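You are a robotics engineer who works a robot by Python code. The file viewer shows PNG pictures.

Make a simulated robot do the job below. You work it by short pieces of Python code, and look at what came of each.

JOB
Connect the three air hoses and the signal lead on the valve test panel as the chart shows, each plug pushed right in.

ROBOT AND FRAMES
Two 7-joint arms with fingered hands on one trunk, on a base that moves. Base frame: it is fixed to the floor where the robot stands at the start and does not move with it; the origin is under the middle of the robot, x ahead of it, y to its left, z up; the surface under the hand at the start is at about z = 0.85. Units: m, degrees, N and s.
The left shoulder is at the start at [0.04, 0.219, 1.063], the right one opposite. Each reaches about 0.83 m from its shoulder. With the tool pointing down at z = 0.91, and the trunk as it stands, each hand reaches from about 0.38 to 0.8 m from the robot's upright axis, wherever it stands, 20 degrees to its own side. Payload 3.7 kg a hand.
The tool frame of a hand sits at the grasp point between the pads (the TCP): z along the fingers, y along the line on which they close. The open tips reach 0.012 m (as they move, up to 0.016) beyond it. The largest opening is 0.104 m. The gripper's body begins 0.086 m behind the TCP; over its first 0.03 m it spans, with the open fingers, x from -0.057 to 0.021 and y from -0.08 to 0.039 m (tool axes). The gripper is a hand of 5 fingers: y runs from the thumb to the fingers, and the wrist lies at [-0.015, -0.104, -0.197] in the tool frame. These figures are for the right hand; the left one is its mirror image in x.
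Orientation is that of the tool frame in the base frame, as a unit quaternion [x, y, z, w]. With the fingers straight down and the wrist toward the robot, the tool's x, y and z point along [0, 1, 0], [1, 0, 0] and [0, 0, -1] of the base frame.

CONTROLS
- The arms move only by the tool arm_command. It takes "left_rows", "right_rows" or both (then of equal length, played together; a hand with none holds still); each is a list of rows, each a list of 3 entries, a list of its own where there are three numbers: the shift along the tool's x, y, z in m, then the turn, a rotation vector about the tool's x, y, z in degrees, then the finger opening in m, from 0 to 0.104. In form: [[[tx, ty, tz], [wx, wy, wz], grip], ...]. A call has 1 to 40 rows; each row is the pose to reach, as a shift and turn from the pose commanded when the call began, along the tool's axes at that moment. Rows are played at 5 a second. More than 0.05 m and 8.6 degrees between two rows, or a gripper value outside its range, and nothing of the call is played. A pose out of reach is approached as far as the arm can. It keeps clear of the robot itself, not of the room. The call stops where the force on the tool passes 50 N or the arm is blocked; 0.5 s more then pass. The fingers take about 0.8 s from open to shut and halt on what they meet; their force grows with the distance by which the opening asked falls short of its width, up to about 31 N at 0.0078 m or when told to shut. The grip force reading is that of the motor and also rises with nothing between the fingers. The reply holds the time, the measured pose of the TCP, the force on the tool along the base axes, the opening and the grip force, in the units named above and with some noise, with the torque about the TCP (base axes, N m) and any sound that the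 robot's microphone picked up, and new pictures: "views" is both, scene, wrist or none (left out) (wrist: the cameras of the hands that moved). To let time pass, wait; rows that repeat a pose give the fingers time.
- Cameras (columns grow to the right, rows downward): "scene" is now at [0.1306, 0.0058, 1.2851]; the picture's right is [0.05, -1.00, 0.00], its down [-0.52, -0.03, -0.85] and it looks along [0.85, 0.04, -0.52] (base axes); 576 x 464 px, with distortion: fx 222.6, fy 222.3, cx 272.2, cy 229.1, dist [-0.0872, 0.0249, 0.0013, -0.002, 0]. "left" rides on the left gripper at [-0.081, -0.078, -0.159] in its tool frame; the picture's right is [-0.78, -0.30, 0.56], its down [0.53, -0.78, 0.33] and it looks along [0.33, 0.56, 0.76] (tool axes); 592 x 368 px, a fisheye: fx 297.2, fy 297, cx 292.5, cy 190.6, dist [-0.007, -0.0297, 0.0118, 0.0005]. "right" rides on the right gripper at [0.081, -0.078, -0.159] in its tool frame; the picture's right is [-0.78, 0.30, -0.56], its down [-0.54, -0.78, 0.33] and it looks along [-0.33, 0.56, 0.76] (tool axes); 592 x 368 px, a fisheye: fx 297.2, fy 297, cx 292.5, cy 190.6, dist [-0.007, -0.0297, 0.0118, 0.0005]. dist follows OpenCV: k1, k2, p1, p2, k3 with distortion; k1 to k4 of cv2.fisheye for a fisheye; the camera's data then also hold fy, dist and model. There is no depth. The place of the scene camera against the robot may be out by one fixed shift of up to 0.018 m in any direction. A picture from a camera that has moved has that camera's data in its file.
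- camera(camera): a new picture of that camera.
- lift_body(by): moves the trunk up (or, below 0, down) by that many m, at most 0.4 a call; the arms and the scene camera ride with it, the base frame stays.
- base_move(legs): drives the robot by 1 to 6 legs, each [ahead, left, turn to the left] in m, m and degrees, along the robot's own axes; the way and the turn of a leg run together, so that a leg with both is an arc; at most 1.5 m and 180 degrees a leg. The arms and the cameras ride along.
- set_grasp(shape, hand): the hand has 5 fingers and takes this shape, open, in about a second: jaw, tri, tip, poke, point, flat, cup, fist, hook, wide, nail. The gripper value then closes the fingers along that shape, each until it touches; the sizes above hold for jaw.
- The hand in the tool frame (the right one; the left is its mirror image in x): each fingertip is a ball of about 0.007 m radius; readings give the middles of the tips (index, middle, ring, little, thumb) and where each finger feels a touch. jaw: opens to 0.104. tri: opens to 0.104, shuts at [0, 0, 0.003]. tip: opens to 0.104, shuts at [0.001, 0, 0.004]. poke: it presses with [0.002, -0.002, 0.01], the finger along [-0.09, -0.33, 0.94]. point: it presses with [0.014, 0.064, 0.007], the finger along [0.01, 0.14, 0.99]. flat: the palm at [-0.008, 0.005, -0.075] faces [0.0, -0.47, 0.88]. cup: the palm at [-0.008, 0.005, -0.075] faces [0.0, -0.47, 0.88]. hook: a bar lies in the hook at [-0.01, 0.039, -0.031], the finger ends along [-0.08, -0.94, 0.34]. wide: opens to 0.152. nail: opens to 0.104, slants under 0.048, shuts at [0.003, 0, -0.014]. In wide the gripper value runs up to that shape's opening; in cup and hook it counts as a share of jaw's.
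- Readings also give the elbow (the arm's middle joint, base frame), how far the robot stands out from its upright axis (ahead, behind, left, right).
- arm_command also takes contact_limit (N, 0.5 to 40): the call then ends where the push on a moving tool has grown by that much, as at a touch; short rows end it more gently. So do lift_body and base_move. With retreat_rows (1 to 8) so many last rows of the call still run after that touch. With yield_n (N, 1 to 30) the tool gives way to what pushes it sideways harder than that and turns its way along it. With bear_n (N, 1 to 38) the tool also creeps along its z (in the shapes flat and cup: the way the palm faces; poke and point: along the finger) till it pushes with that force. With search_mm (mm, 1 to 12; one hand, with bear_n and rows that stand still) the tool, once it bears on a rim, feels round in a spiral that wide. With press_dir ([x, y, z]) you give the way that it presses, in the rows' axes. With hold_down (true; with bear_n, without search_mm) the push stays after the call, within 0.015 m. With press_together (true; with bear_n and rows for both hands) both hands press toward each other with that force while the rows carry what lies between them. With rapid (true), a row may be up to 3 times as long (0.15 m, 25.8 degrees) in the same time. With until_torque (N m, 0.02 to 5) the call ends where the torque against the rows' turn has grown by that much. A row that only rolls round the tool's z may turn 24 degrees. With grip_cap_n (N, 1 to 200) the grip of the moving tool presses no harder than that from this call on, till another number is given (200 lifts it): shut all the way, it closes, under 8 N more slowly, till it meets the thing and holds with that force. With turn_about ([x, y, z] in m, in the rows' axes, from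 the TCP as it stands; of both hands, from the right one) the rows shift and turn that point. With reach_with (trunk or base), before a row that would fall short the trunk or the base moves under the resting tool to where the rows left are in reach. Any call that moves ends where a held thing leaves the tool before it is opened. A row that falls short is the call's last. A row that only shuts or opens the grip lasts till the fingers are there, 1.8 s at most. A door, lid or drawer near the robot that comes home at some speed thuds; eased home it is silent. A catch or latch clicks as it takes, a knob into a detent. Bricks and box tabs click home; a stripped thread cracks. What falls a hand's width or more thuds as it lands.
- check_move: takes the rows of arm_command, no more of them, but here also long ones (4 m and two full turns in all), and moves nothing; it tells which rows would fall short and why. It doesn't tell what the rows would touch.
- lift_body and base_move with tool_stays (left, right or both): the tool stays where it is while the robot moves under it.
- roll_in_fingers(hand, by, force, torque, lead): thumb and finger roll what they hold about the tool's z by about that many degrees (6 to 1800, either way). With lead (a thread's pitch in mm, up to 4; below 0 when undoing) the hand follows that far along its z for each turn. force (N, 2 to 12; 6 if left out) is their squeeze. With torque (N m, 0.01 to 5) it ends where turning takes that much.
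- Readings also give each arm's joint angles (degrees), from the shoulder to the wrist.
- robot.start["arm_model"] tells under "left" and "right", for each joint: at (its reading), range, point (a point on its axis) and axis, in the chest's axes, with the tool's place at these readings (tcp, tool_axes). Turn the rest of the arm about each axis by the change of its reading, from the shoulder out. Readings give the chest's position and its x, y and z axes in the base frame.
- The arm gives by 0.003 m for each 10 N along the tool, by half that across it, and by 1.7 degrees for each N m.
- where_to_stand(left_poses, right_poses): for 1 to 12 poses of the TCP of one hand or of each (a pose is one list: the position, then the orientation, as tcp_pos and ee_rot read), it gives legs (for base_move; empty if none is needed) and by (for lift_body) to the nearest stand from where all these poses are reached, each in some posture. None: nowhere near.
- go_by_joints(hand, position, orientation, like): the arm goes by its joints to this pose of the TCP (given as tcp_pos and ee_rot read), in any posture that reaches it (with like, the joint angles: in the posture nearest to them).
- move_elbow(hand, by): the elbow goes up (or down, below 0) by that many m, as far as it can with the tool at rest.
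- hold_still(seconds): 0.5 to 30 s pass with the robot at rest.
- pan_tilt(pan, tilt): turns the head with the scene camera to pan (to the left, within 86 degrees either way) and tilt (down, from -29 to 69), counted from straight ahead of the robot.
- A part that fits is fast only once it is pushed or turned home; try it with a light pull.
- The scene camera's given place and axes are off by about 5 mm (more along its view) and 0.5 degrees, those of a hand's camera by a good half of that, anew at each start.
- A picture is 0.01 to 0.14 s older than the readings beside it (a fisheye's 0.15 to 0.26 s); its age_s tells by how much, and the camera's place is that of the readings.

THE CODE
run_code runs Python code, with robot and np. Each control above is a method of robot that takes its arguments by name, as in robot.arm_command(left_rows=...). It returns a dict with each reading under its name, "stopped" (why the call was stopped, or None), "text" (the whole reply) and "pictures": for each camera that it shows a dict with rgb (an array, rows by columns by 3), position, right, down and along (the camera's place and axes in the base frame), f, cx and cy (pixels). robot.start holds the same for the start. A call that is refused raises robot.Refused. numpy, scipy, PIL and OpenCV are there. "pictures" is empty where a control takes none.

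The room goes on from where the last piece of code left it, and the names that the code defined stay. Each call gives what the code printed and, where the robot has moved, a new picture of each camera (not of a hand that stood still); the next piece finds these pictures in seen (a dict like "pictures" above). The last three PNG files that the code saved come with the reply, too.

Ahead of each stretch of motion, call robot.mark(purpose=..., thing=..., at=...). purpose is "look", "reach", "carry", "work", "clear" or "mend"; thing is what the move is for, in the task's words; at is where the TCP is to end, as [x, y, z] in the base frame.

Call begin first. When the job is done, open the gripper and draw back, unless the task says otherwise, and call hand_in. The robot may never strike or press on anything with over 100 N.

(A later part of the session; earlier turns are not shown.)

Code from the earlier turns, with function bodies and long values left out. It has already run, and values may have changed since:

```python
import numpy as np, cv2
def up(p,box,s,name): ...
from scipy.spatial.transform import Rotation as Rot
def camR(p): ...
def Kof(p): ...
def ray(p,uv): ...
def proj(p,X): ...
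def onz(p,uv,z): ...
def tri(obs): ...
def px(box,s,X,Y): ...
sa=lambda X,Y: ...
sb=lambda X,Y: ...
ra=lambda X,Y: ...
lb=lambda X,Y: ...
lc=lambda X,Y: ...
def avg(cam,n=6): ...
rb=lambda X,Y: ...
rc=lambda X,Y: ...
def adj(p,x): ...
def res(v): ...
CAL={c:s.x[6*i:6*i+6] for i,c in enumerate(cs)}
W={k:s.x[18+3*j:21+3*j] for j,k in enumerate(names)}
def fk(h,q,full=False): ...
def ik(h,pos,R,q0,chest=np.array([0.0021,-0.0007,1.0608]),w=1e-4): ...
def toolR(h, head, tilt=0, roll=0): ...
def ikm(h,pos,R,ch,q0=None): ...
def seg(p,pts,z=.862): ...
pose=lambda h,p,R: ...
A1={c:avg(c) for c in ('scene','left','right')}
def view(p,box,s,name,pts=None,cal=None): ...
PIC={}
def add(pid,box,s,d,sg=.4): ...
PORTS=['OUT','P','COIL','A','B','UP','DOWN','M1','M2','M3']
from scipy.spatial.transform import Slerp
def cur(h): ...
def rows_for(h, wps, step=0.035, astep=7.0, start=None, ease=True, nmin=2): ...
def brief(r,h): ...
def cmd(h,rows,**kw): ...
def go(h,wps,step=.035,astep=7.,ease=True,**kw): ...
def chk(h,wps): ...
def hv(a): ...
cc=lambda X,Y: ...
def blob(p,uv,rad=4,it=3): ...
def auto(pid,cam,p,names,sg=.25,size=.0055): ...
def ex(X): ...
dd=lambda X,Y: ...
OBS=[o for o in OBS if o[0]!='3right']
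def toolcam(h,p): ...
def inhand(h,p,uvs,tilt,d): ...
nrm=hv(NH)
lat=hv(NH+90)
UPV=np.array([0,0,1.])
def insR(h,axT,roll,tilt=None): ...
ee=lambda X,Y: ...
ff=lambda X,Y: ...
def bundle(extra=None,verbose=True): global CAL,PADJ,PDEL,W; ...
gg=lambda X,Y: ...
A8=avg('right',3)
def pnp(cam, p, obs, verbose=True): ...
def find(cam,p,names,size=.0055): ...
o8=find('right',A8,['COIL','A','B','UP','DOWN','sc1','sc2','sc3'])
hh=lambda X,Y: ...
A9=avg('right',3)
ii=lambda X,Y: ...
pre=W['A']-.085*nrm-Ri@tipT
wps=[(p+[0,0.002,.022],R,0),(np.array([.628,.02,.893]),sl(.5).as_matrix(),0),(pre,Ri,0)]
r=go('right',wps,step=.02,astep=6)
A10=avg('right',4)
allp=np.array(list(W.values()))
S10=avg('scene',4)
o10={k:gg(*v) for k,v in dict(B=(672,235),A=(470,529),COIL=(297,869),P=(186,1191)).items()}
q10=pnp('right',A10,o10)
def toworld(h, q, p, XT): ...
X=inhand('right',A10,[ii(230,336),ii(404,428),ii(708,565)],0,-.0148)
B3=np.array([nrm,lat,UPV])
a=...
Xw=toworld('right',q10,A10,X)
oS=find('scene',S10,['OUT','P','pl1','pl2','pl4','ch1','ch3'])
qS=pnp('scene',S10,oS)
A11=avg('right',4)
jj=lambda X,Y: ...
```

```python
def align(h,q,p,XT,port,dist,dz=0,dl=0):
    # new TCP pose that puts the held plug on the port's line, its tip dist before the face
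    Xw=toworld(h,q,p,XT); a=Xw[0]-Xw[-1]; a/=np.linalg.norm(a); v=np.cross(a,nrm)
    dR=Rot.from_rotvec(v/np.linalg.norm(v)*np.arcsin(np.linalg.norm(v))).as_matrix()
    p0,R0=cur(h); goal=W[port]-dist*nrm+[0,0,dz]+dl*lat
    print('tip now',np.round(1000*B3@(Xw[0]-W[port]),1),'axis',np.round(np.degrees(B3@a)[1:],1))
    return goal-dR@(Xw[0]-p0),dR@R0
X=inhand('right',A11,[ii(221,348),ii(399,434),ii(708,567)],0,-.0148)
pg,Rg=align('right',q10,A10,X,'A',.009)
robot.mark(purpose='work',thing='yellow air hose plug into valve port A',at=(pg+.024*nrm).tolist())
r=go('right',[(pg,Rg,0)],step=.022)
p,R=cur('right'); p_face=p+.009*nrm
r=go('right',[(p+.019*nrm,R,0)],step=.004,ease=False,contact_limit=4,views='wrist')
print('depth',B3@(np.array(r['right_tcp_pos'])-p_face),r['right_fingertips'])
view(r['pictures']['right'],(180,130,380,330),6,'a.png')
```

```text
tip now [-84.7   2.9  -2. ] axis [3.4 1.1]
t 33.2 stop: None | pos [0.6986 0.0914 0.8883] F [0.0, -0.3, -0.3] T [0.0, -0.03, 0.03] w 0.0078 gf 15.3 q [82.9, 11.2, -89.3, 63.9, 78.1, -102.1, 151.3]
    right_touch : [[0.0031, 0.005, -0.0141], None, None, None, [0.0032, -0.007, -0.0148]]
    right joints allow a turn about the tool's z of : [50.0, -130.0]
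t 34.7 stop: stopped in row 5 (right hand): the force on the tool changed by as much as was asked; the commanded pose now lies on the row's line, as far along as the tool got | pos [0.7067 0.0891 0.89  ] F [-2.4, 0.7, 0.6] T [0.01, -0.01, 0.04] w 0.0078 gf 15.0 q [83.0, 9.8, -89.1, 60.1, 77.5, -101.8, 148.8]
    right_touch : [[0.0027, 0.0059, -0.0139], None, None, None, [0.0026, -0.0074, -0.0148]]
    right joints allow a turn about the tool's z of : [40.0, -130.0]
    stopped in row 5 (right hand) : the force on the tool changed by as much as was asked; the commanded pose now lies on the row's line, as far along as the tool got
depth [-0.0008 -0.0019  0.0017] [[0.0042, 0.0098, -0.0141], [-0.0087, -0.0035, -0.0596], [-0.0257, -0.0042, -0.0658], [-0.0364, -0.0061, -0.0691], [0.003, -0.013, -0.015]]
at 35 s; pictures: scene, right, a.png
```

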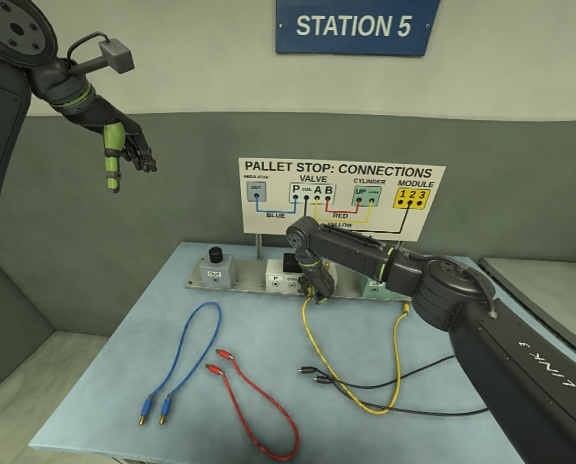

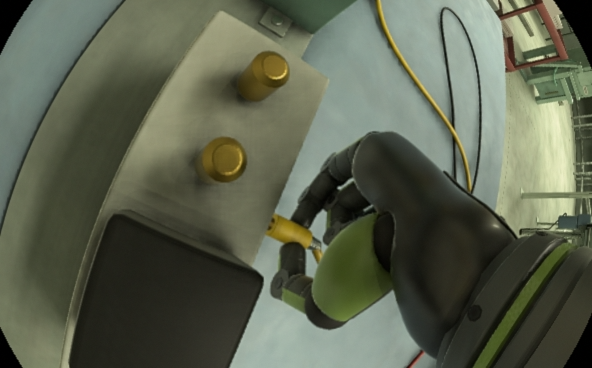

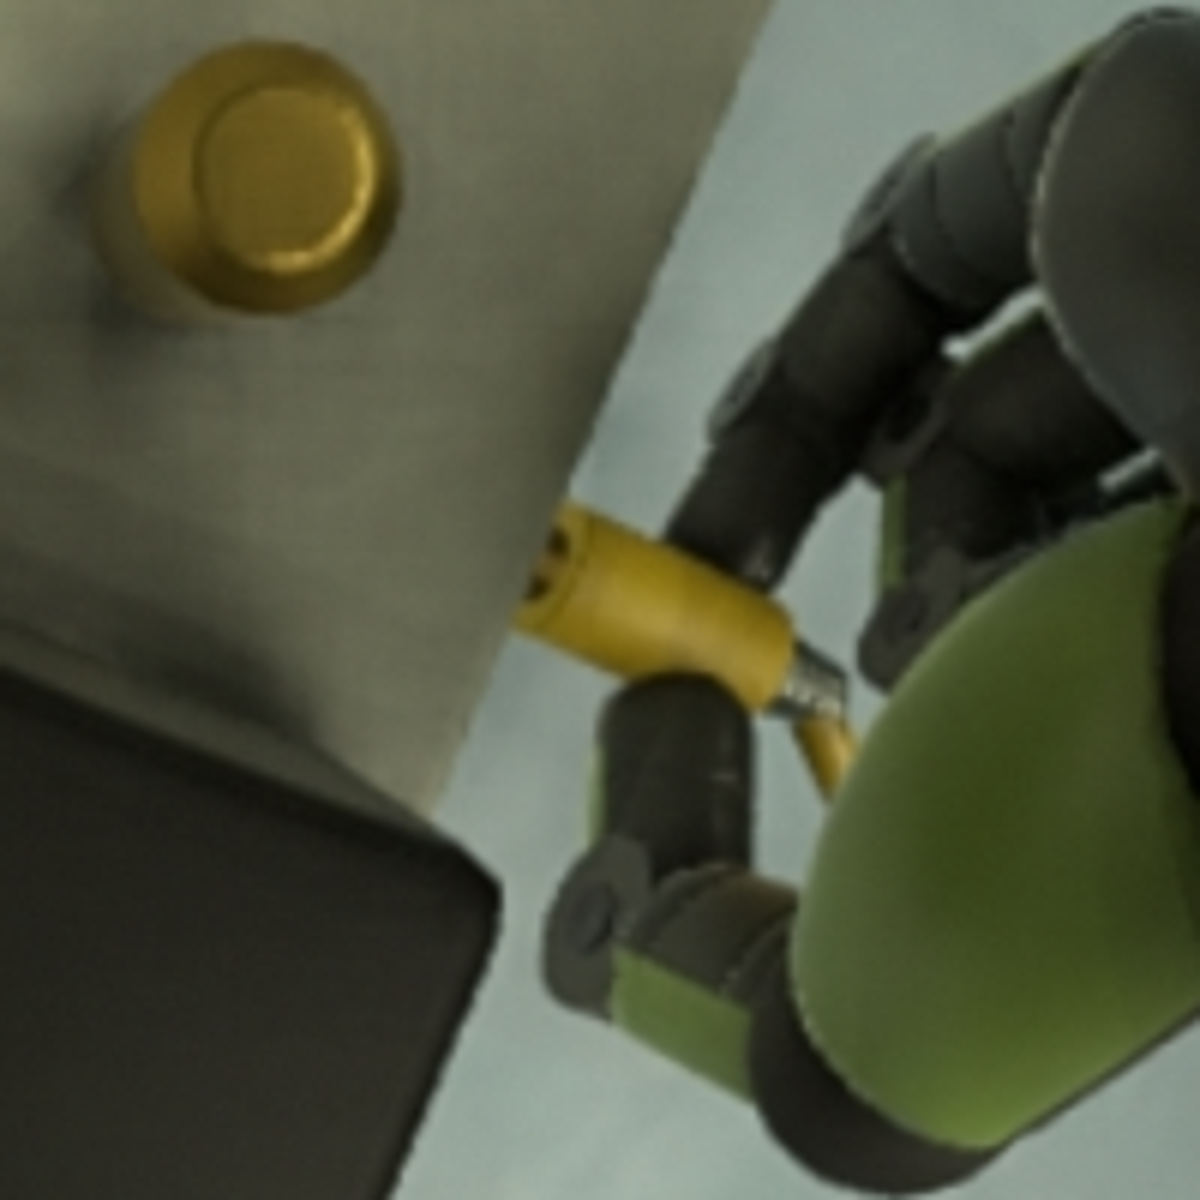

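```python
Aface=r['pictures']['right']
p,R=cur('right'); p_touch=p.copy()
r=cmd('right',[[[0,0,0],[0,0,0],0.0]]*5,bear_n=15,search_mm=4,press_dir=(R.T@nrm).round(4).tolist(),grip_cap_n=28,views='wrist')
print('moved',B3@(np.array(r['right_tcp_pos'])-p_touch),r['right_fingertips'])
view(r['pictures']['right'],(180,130,380,330),6,'a.png')
```

```text
t 51.3 stop: stopped in row 5 (right hand): it sank and bears again, or is held from two sides; the commanded pose is now the measured one | pos [0.7263 0.0894 0.8862] F [-8.1, -1.1, 1.1] T [0.0, -0.13, 0.05] w 0.0072 gf 27.7 q [81.4, 9.3, -86.9, 59.1, 72.9, -99.6, 154.7]
    left_mean force : [0.07, -0.02, -0.04]
    right_mean force : [-5.56, 0.16, -0.47]
    right_touch : [[0.0028, 0.0065, -0.0138], None, None, None, [0.002, -0.0083, -0.0149]]
    right joints allow a turn about the tool's z of : [40.0, -240.0]
    the right tool went since the first touch : [0.0179, 0.0009, -0.0035]
    heard : snap
    stopped in row 5 (right hand) : it sank and bears again, or is held from two sides; the commanded pose is now the measured one
moved [ 0.0196  0.0012 -0.0038] [[0.0039, 0.0083, -0.0136], [-0.0087, -0.0035, -0.0596], [-0.0257, -0.0042, -0.0658], [-0.0364, -0.0061, -0.0691], [0.0012, -0.012, -0.0153]]
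at 51 s; pictures: scene, right, a.png
```

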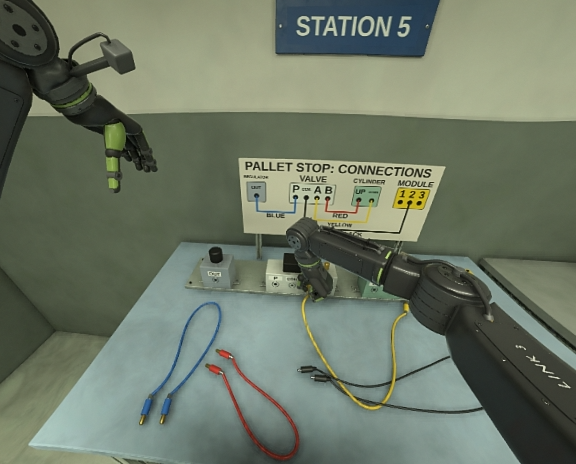

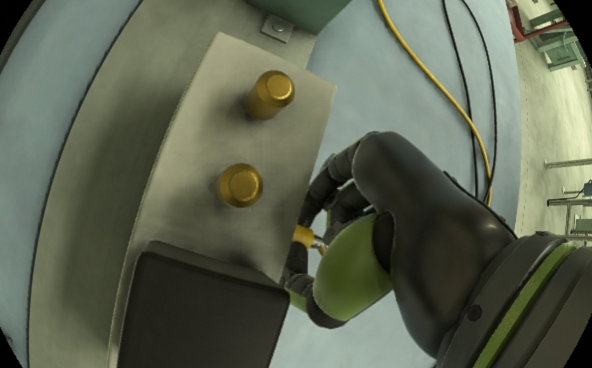

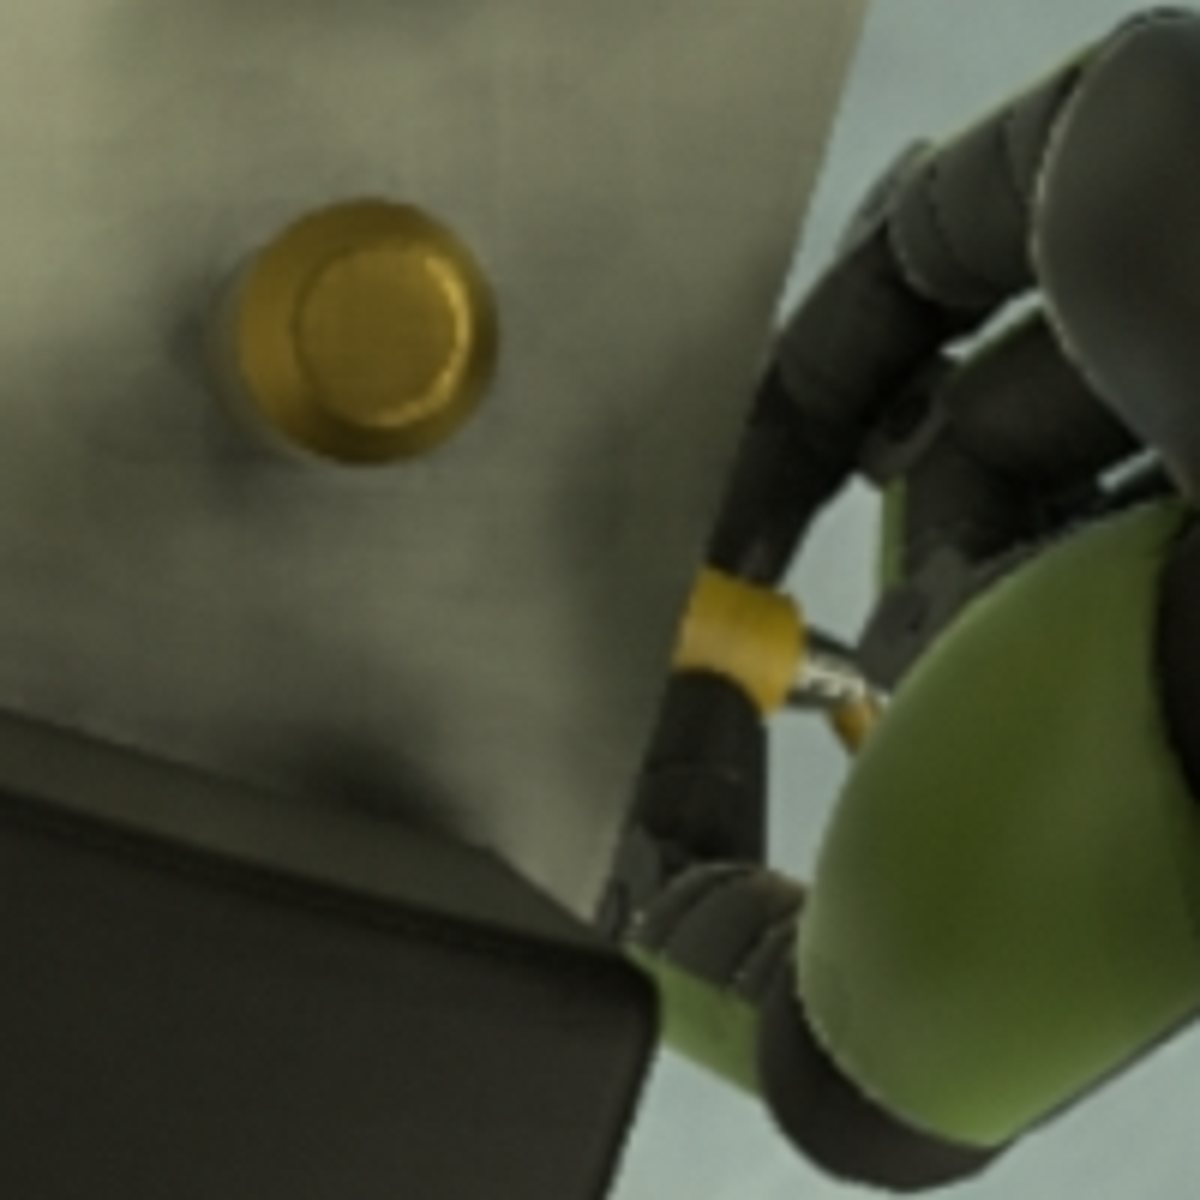

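```python
p,R=cur('right'); pin=p+R@np.array([.0025,-.001,-.0145]); print('pinch rel port',B3@(pin-W['A']), 'tool x',np.degrees(B3@R[:,0]))
robot.mark(purpose='work',thing='yellow air hose plug in valve port A, light pull',at=(p-.003*nrm).tolist())
r=go('right',[(p-.005*nrm,R,0)],step=.001,ease=False,contact_limit=8,views='wrist')
print('moved',B3@(np.array(r['right_tcp_pos'])-p))
view(r['pictures']['right'],(180,130,380,330),6,'a.png')
```

```text
pinch rel port [-0.0171  0.0009 -0.0014] tool x [ 55.871  -12.4078   2.6988]
t 52.8 stop: None | pos [0.7246 0.09   0.8863] F [6.1, 1.1, 0.3] T [-0.04, 0.07, 0.12] w 0.0071 gf 28.0 q [81.3, 10.1, -86.8, 61.0, 72.7, -99.8, 155.7]
    right_touch : [[0.0032, 0.0056, -0.0134], None, None, None, [0.002, -0.0086, -0.0149]]
    right joints allow a turn about the tool's z of : [50.0, -250.0]
moved [-0.0017  0.0005  0.0001]
at 53 s; pictures: scene, a.png
```

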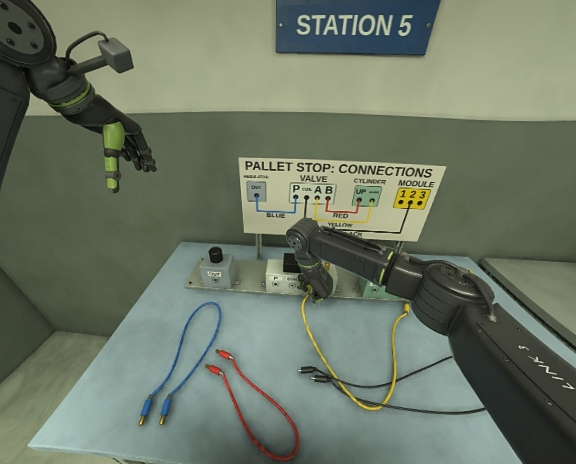

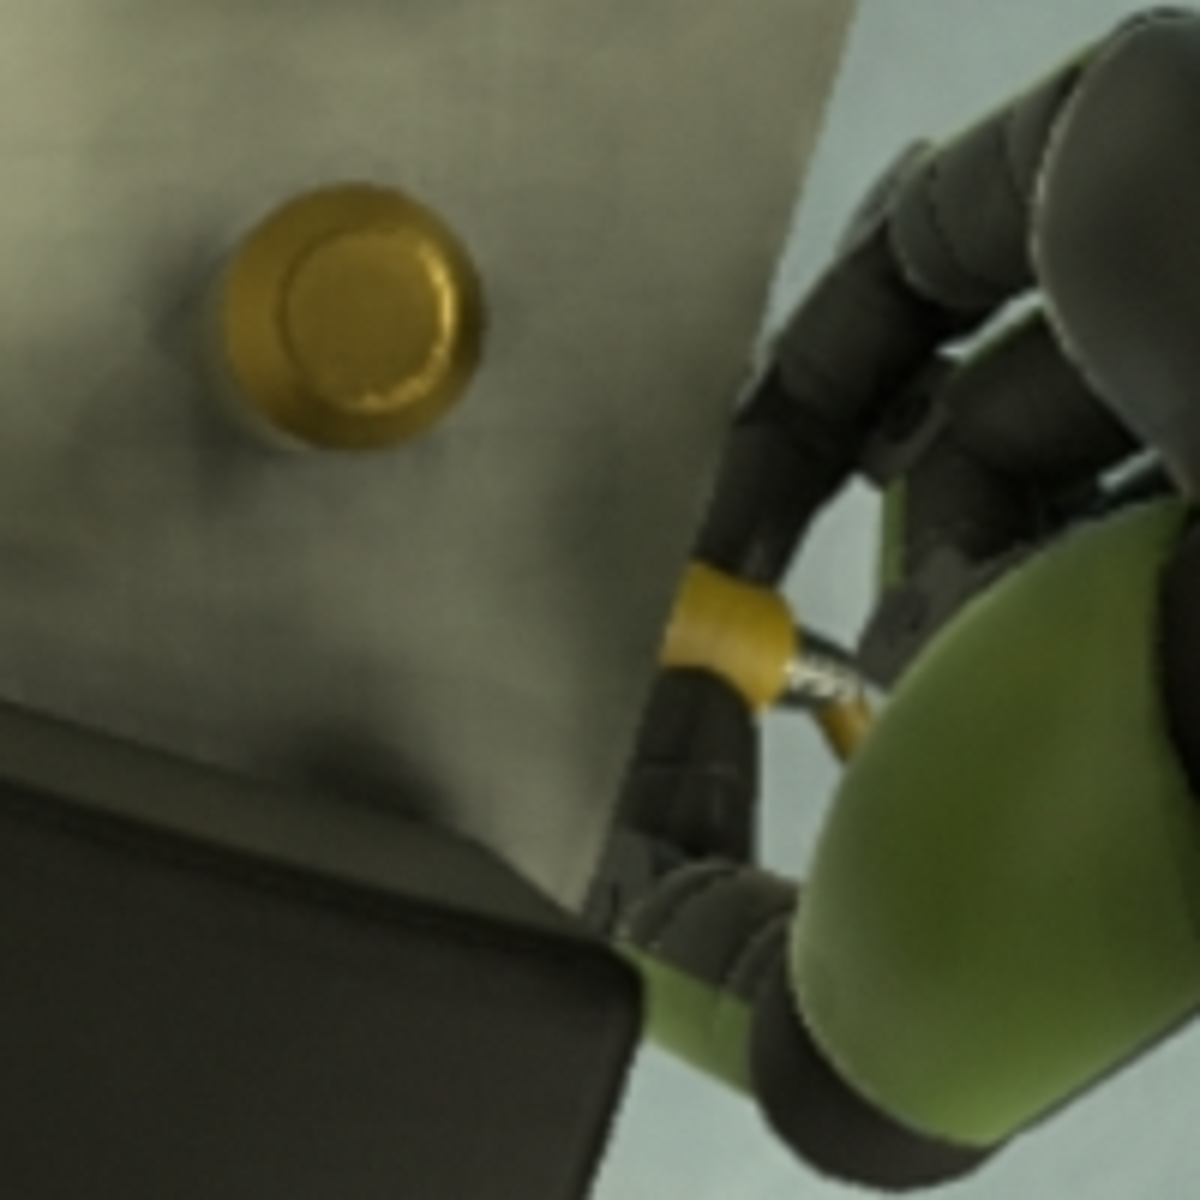

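```python
S12=seen['scene']; view(S12,(280,270,500,430),6,'a.png')
L12=robot.camera(camera='left')['pictures']['left']; view(L12,(340,0,592,368),3,'b.png')
```

```text
at 53 s; pictures: a.png, b.png
```

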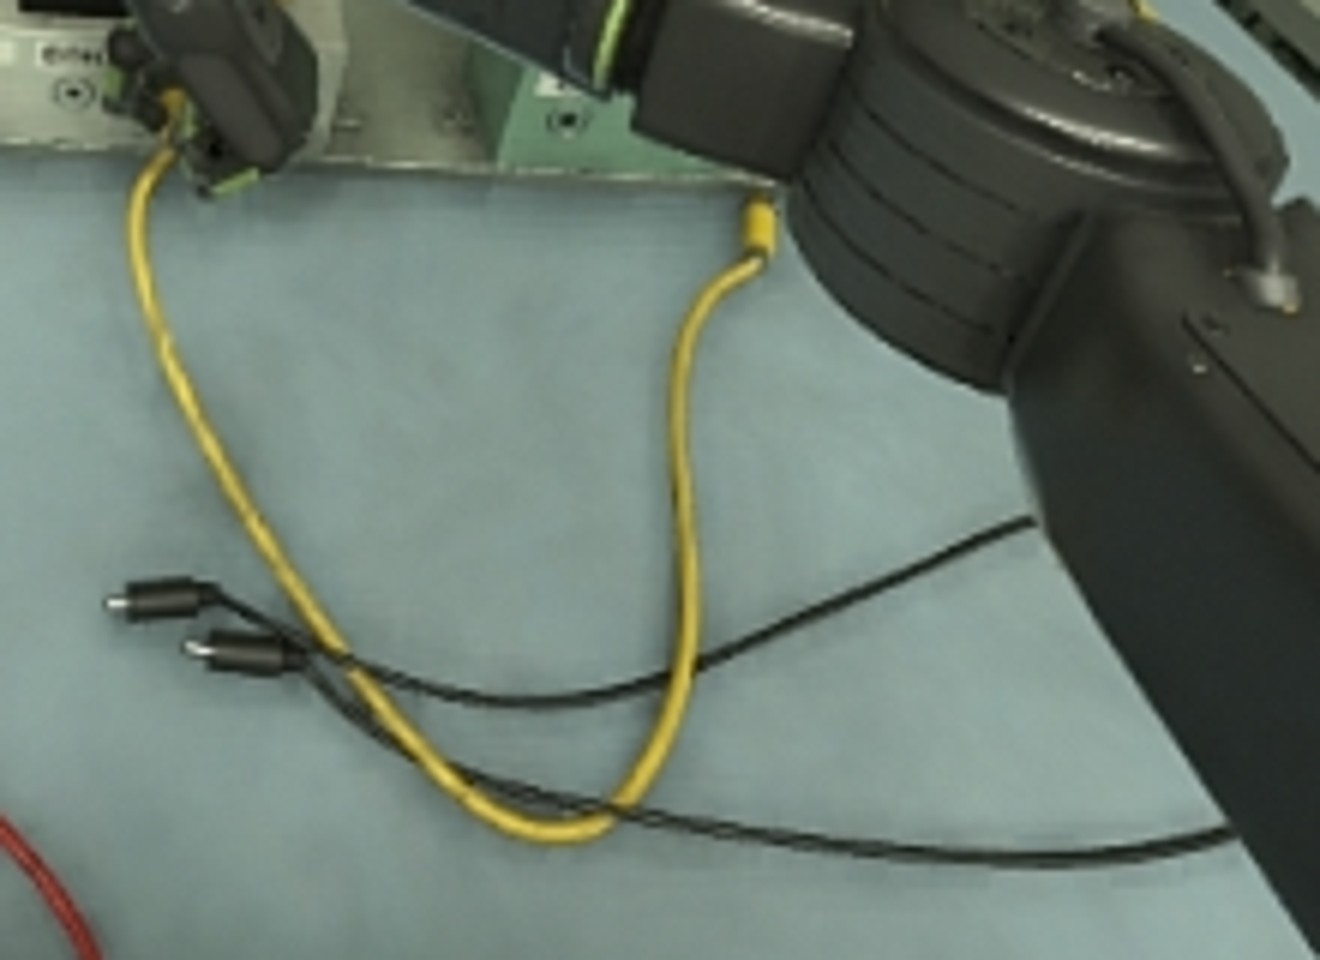

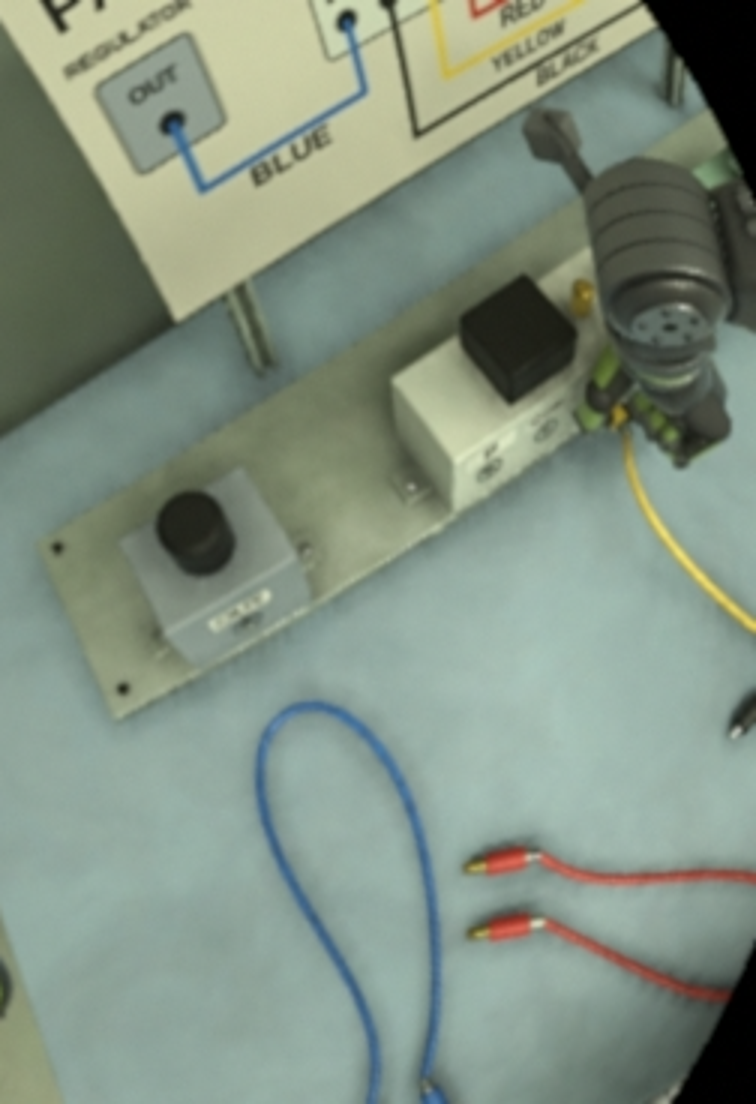

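```python
s12=adj(S12,CAL['scene']); kk=lambda X,Y:px((280,270),6,X,Y)
seg(s12,[kk(759,190),kk(759,206),kk(761,243),kk(761,258)],.8575)
seg(s12,[kk(106,603),kk(128,601),kk(195,596),kk(215,594)],.857);seg(s12,[kk(185,647),kk(208,651),kk(282,657),kk(303,660)],.857)
def release_wps(h,w=.024,up=.03,back=.006):
    p,R=cur(h); p1=p+.002*nrm
    return [(p1,R,w)],(p1-up*R[:,2]-back*nrm,R,w)
hd=20; pc=np.array([.703,-.218,.8575]); Rg=toolR('right',hd-7,0)
hover=np.r_[(pc-Rg@np.array([.003,-.001,0]))[:2],.885]
w1,w2=release_wps('right')
mid=(np.array([.69,-.06,.925]),Slerp([0,1],Rot.from_matrix([w2[1],Rg]))(.5).as_matrix(),.026)
chk('right',[w2,mid,(hover,Rg,.026),(hover-[0,0,.042],Rg,.026)])
print('camera at grasp',hover-[0,0,.042]+Rg@np.array([.081,-.078,-.159]))
```

```text
[array([ 0.7309, -0.2205,  0.8575]), array([ 0.7206, -0.2158,  0.8575]), array([ 0.6976, -0.2063,  0.8575]), array([ 0.6887, -0.2023,  0.8575])] [np.float64(11.4), np.float64(24.8), np.float64(9.8)] -23.4
[array([0.5231, 0.1244, 0.857 ]), array([0.5242, 0.116 , 0.857 ]), array([0.5268, 0.0902, 0.857 ]), array([0.5277, 0.0825, 0.857 ])] [np.float64(8.5), np.float64(25.9), np.float64(7.8)] 96.2
[array([0.508 , 0.0957, 0.857 ]), array([0.5068, 0.0873, 0.857 ]), array([0.5053, 0.0601, 0.857 ]), array([0.5044, 0.0524, 0.857 ])] [np.float64(8.5), np.float64(27.3), np.float64(7.7)] 85.3
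13 every row is in reach
right fingertips at the last pose, as now bent (base frame): [[0.702, -0.228, 0.856], [0.687, -0.219, 0.901], [0.671, -0.221, 0.907], [0.659, -0.222, 0.912], [0.696, -0.207, 0.857]]
camera at grasp [ 0.7617 -0.1254  1.002 ]
at 53 s; pictures: scene
```

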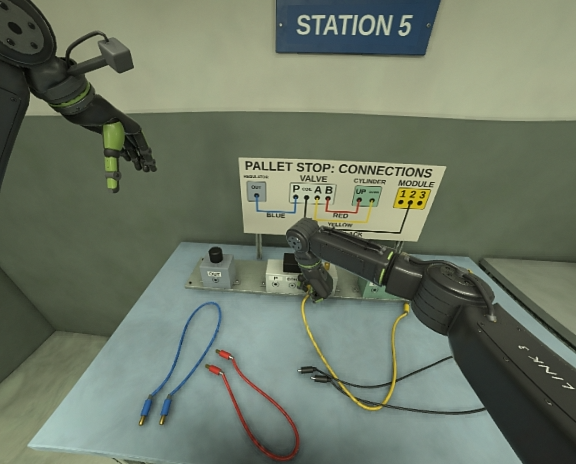

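```python
q1=PADJ['1scene']; T1=np.array([0.6172,0.0116,1.2263]); R1=Rot.from_quat([0.709,0.705,-0.001,-0.001]).as_matrix()
mm=lambda X,Y:px((330,120),8,X,Y)
def onplane(q,uv,yt):
    o,d=ray(q,uv); o=R1.T@(o-T1); d=R1.T@d; return o+d*(yt-o[1])/d[1]
for nm,uv in dict(thumbbase=(365,370),thumbbase2=(385,285),thumbmcp=(410,535),thumbip=(400,715),idxmcp=(293,300),idxpip=(262,465),palm=(420,180)).items():
    print(nm,[np.round(onplane(q1,mm(*uv),y),3) for y in ((-.06,-.045,-.03) if nm[0]=='t' else (-.04,0,.03,.05))])
# the same outline from the hand camera, nail shape
c=toolcam('right',A9)
for nm,uv in dict(base=(313,290),base2=(325,250),base3=(355,220),ip=(270,290),idxmcp=(355,165),idxpip=(325,160)).items():
    o,d=ray(c,uv); print(nm,[np.round(o+d*(x-o[0])/d[0],3) for x in (.005,.015,.024)])
```

```text
thumbbase [array([ 0.037, -0.06 , -0.085]), array([ 0.031, -0.045, -0.081]), array([ 0.025, -0.03 , -0.077])]
thumbbase2 [array([ 0.037, -0.06 , -0.098]), array([ 0.031, -0.045, -0.095]), array([ 0.024, -0.03 , -0.092])]
thumbmcp [array([ 0.023, -0.06 , -0.057]), array([ 0.016, -0.045, -0.051]), array([ 0.009, -0.03 , -0.046])]
thumbip [array([ 0.016, -0.06 , -0.023]), array([ 0.009, -0.045, -0.016]), array([ 0.002, -0.03 , -0.009])]
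idxmcp [array([ 0.044, -0.04 , -0.091]), array([ 0.029,  0.   , -0.082]), array([ 0.018,  0.03 , -0.075]), array([ 0.011,  0.05 , -0.071])]
idxpip [array([ 0.044, -0.04 , -0.062]), array([ 0.029,  0.   , -0.049]), array([ 0.018,  0.03 , -0.039]), array([ 0.01 ,  0.05 , -0.033])]
palm [array([ 0.026, -0.04 , -0.112]), array([ 0.01 ,  0.   , -0.105]), array([-0.003,  0.03 , -0.101]), array([-0.012,  0.05 , -0.097])]
base [array([ 0.005, -0.041, -0.053]), array([ 0.015, -0.046, -0.067]), array([ 0.024, -0.051, -0.08 ])]
base2 [array([ 0.005, -0.02 , -0.053]), array([ 0.015, -0.028, -0.067]), array([ 0.024, -0.035, -0.08 ])]
base3 [array([ 0.005, -0.008, -0.07 ]), array([ 0.015, -0.018, -0.082]), array([ 0.024, -0.027, -0.093])]
ip [array([ 0.005, -0.038, -0.012]), array([ 0.015, -0.044, -0.032]), array([ 0.024, -0.049, -0.05 ])]
idxmcp [array([ 0.005,  0.031, -0.06 ]), array([ 0.015,  0.016, -0.074]), array([ 0.024,  0.002, -0.086])]
idxpip [array([ 0.005,  0.054, -0.026]), array([ 0.015,  0.036, -0.044]), array([ 0.024,  0.02 , -0.06 ])]
at 53 s; pictures: none, as the robot has not moved
```

```python
PIN=np.array([.003,-.001,-.0146])
pc=np.array([.707,-.2102,.8575]); Rg=toolR('right',-18,12,-1.5)
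grasp=pc-Rg@PIN; hover=grasp+[-.006,0,.04]
w1,w2=release_wps('right')
robot.mark(purpose='clear',thing='yellow air hose plug in valve port A',at=w2[0].tolist())
r=go('right',w1,ease=False,grip_cap_n=15)
mid=(np.array([.685,-.06,.925]),Slerp([0,1],Rot.from_matrix([w2[1],Rg]))(.5).as_matrix(),.026)
robot.mark(purpose='reach',thing='second yellow air hose plug',at=grasp.tolist())
r=go('right',[w2,mid,(hover,Rg,.026)],step=.028)
A13=avg('right',2); view(A13,(60,30,400,340),4,'a.png',allp,CAL['right'])
S13=avg('scene',2); view(S13,(260,250,460,420),6,'b.png')
```

```text
t 54.1 stop: None | pos [0.7244 0.0901 0.886 ] F [0.3, 0.2, -0.3] T [0.01, 0.01, 0.02] w 0.0254 gf 0.1 q [81.2, 9.8, -86.7, 60.3, 72.7, -99.8, 155.5]
    right joints allow a turn about the tool's z of : [50.0, -250.0]
t 57.4 stop: None | pos [ 0.7018 -0.2135  0.8809] F [0.3, 0.1, 0.4] T [0.0, -0.01, -0.01] w 0.0265 gf 0.1 q [86.6, 39.3, -103.7, 76.4, 61.1, -101.0, 150.5]
    right joints allow a turn about the tool's z of : [50.0, -130.0]
at 57 s; pictures: scene, right, a.png, b.png
```

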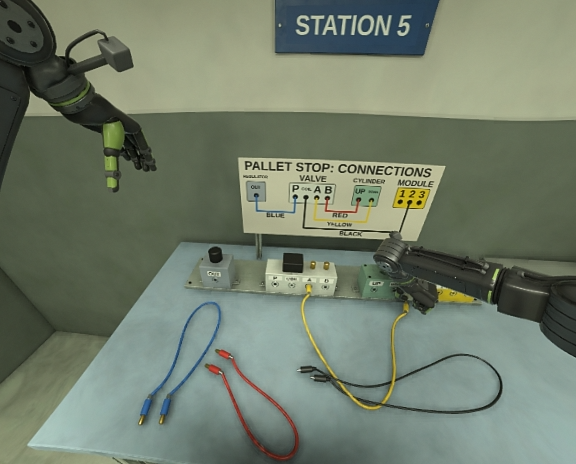

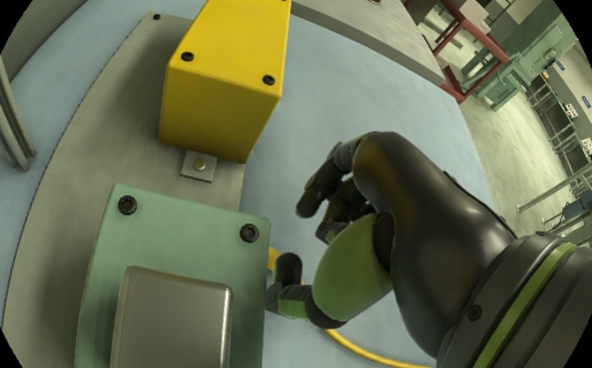

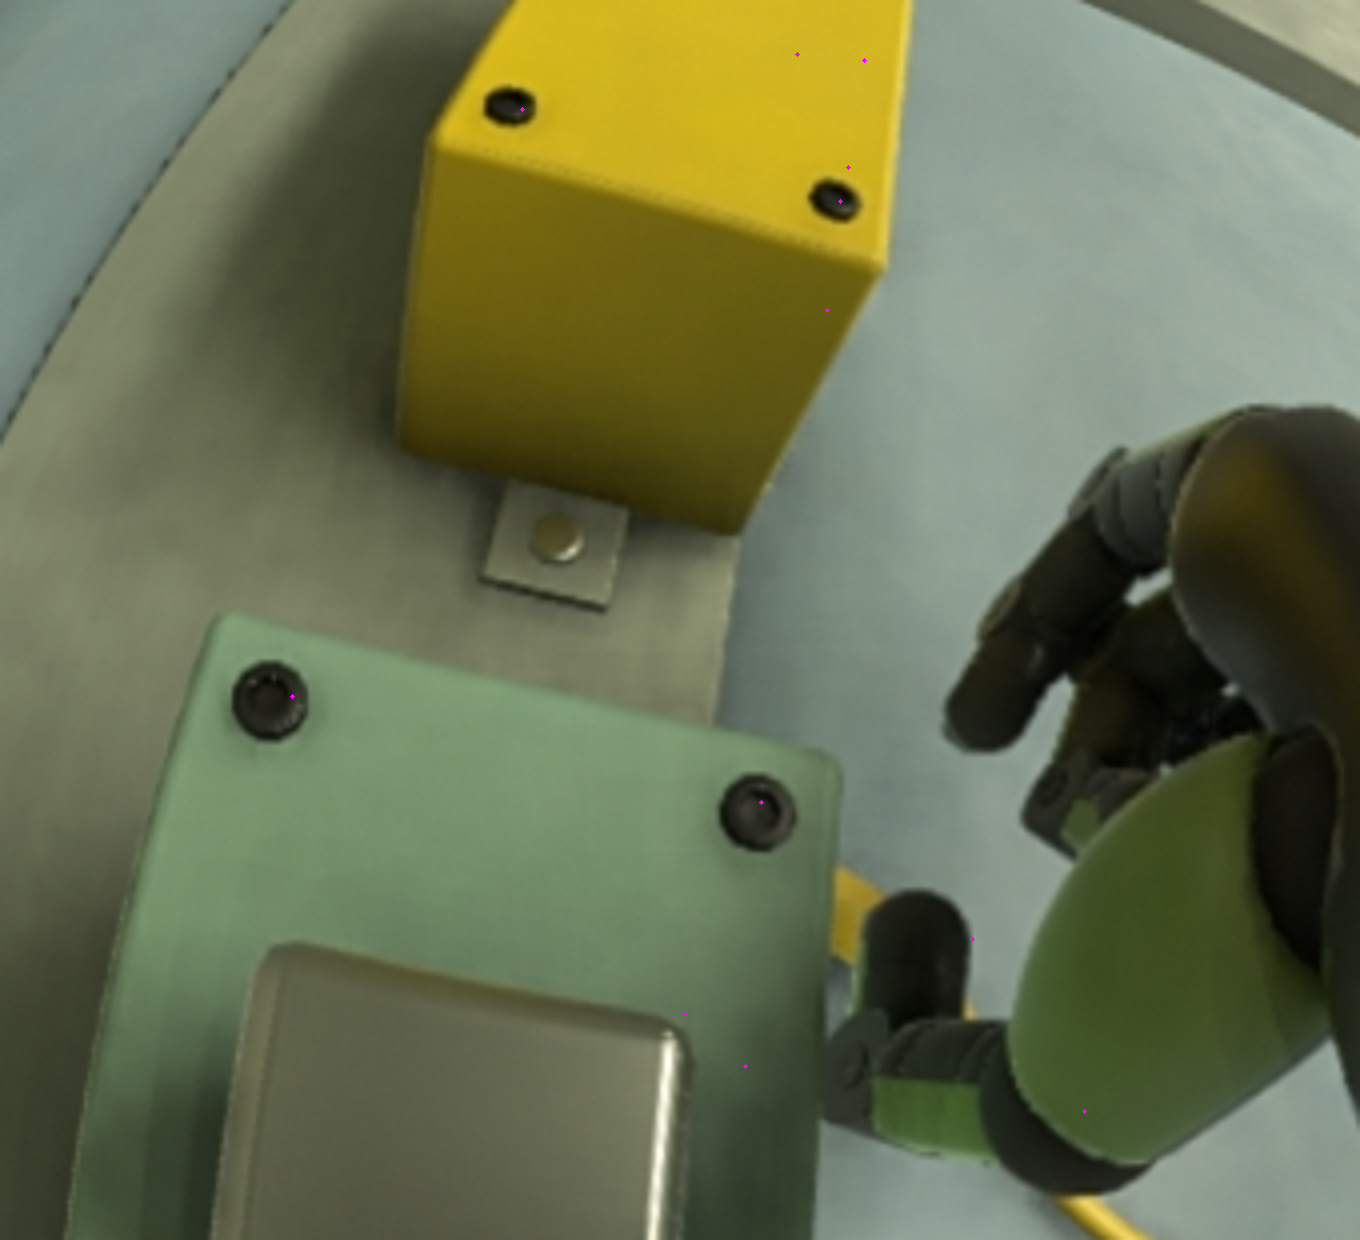

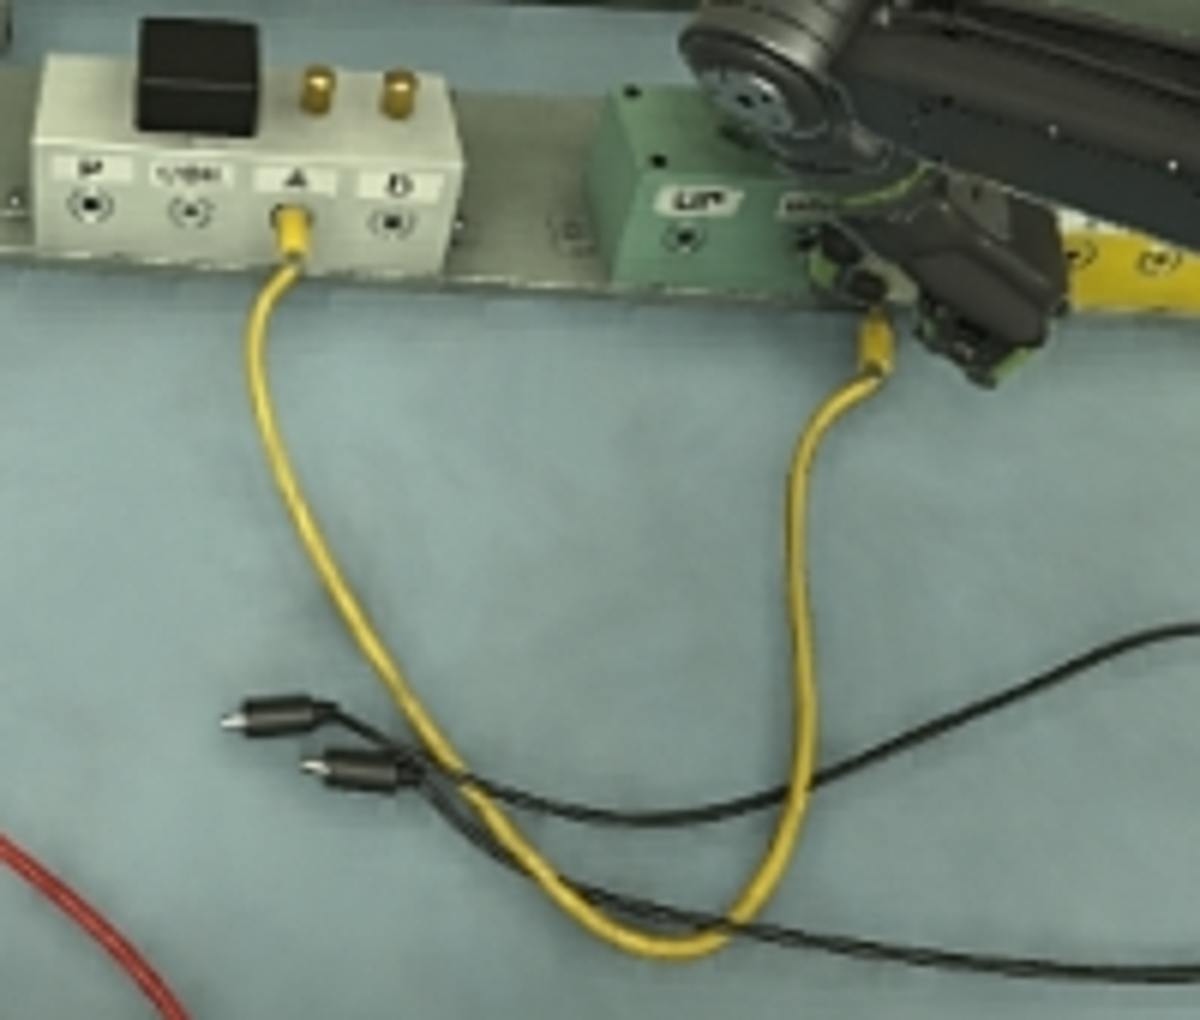

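```python
PIC['8right']=('right',A8,1); PIC['10right']=('right',A10,1); PIC['13right']=('right',A13,1); PIC['13scene']=('scene',S13,1)
for k,u in o8.items(): OBS.append(('8right',k,u,.3))
for k,u in o10.items(): OBS.append(('10right',k,u,.3))
add('13right',(60,30),4,dict(sc4=(270,700),sc3=(757,812),mo1=(835,200),mo3=(510,106)),.3)
add('13right',(0,0),1,dict(pl3=(156.5,16.5)),.5)
for k,u in find('scene',S13,['OUT','P','COIL','B','UP','sc1','sc2','pl1','ch1','ch3','chC']).items(): OBS.append(('13scene',k,u,.35))
def ex(X):
    A=np.array([X[k] for k in PORTS]); z=A[:,2]-A[:,2].mean(); f=np.polyfit(A[:,1],A[:,0],1)
    return np.r_[z/.0003,(A[:,0]-np.polyval(f,A[:,1]))/.0003,[(X[k][2]-.8575)/.0007 for k in('y1tip','y2tip','r1tip','r2tip','b1tip','b2tip')],(X['A'][2]-.9003)/.0008]
bundle(ex)
nn=lambda X,Y:px((60,30),4,X,Y); oo=lambda X,Y:px((260,250),6,X,Y)
for q in (PADJ['13right'],adj(A13,CAL['right'])):
    seg(q,[nn(838,865),nn(885,895)],.8575); seg(q,[nn(833,955),nn(855,967)],.8575)
seg(PADJ['13scene'],[oo(875,310),oo(876,325),oo(877,362),oo(877,377)],.8575)
```

```text
OUT [-0.2 -0.2]; P [-0.2 -0.1]; COIL [-0.3 -0. ]; B [-0.3 -0.1]; UP [-0.2 -0.1]; sc1 [-0.2  0.1]; sc2 [-0.3 -0.2]; pl1 [-0.3  0.1]; ch1 [0.1 0.3]; ch3 [-0.4 -0.1]; chC [-0.1 -0.1]; 
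scene [-0.0041  0.0116 -0.0064] [ 0.0385 -0.0245 -0.1991]
left [ 0.0004  0.0009 -0.0021] [ 0.046  -0.1362 -0.2678]
right [0.001  0.001  0.0008] [-0.3145  0.1236  0.0323]
odo [ 0.0001 -0.0007  0.0004] rms 0.4009678305853976
0scene [-0.1 -0.1 -0.3] [ 0.05 -0.04  0.02]
1scene [0.  0.1 0.2] [-0.03  0.   -0.02]
0left [-0.1  0.1 -0.4] [ 0.07 -0.07 -0.03]
1left [0.2 0.1 0.2] [-0.06  0.02 -0.06]
0right [ 0.5 -0.3  0.1] [0.04 0.02 0.02]
1right [ 0.7  0.3 -0.1] [-0.08  0.12 -0.03]
2right [-0.7  0.6  0. ] [-0.1   0.04 -0.03]
5right [ 0.2  0.4 -0. ] [-0.1  -0.06 -0.  ]
7right [-0.   0.1 -0.4] [ 0.12 -0.08  0.1 ]
8right [-0.8 -0.6 -0.4] [ 0.02 -0.02 -0.01]
10right [ 0.4 -0.4 -0.1] [0.05 0.03 0.01]
13right [-0.1  0.   0.9] [-0.04  0.01 -0.04]
13scene [ 0.  0. -0.] [-0.02  0.04 -0.02]
OUT [0.7571 0.3662 0.9009]
P [0.749  0.1824 0.901 ]
COIL [0.7469 0.1326 0.901 ]
A [0.7447 0.0829 0.9009]
B [0.7424 0.0331 0.901 ]
UP [ 0.7364 -0.1112  0.901 ]
DOWN [ 0.7336 -0.171   0.901 ]
M1 [ 0.7278 -0.3055  0.901 ]
M2 [ 0.7258 -0.3504  0.9009]
M3 [ 0.7239 -0.3952  0.901 ]
[array([ 0.7058, -0.217 ,  0.8575]), array([ 0.6968, -0.2125,  0.8575])] [np.float64(10.1)] -26.4
[array([ 0.7063, -0.2002,  0.8575]), array([ 0.7022, -0.1984,  0.8575])] [np.float64(4.5)] -23.0
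[array([ 0.7058, -0.217 ,  0.8575]), array([ 0.6967, -0.2125,  0.8575])] [np.float64(10.2)] -26.4
[array([ 0.7063, -0.2001,  0.8575]), array([ 0.7022, -0.1984,  0.8575])] [np.float64(4.5)] -23.0
[array([ 0.7299, -0.2201,  0.8575]), array([ 0.7203, -0.2162,  0.8575]), array([ 0.6973, -0.2063,  0.8575]), array([ 0.6883, -0.2022,  0.8575])] [np.float64(10.4), np.float64(25.0), np.float64(9.8)] -23.3
at 57 s; pictures: none, as the robot has not moved
```

```python
pc=np.array([.7062,-.2092,.8575]); grasp=pc-Rg@PIN
r=go('right',[(grasp+[0,0,.018],Rg,.026),(grasp+[0,0,-.004],Rg,.026)],step=.008,contact_limit=3,ease=False)
p,R=cur('right'); print('pinch at',p+R@PIN)
ok=(p+R@PIN)[2]<.861
if ok:
    r=cmd('right',[[[0,0,0],[0,0,0],0.0]],grip_cap_n=15,views='wrist'); print(r['right_fingertips'])
    A14=r['pictures']['right']; view(A14,(220,170,360,320),8,'a.png')
```

```text
t 59.8 stop: stopped in row 6 (right hand): the force on the tool changed by as much as was asked; the commanded pose now lies on the row's line, as far along as the tool got | pos [ 0.7037 -0.2097  0.8435] F [0.1, 0.4, 1.5] T [0.09, 0.0, -0.02] w 0.0265 gf 0.0 q [82.1, 37.5, -103.6, 73.3, 58.8, -97.2, 151.5]
    right_touch : [None, None, None, None, [-0.002, -0.0233, -0.0079]]
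    right joints allow a turn about the tool's z of : [50.0, -130.0]
    stopped in row 6 (right hand) : the force on the tool changed by as much as was asked; the commanded pose now lies on the row's line, as far along as the tool got
pinch at [ 0.7039 -0.2083  0.8584]
t 61.3 stop: None | pos [ 0.7036 -0.2098  0.8434] F [0.4, -0.3, 1.0] T [0.01, 0.0, -0.03] w 0.0076 gf 15.4 q [82.1, 37.5, -103.7, 73.3, 58.8, -97.3, 151.6]
    left_mean force : [0.12, 0.02, -0.13]
    right_mean force : [0.3, 0.28, 0.74]
    right_touch : [[0.0054, 0.005, -0.0135], None, None, None, [0.0025, -0.0084, -0.0152]]
    right joints allow a turn about the tool's z of : [50.0, -130.0]
[[0.007, 0.0105, -0.0127], [-0.0085, -0.0029, -0.0531], [-0.0246, -0.0067, -0.0597], [-0.036, -0.0079, -0.0648], [0.0021, -0.0127, -0.0159]]
at 61 s; pictures: scene, right, a.png
```

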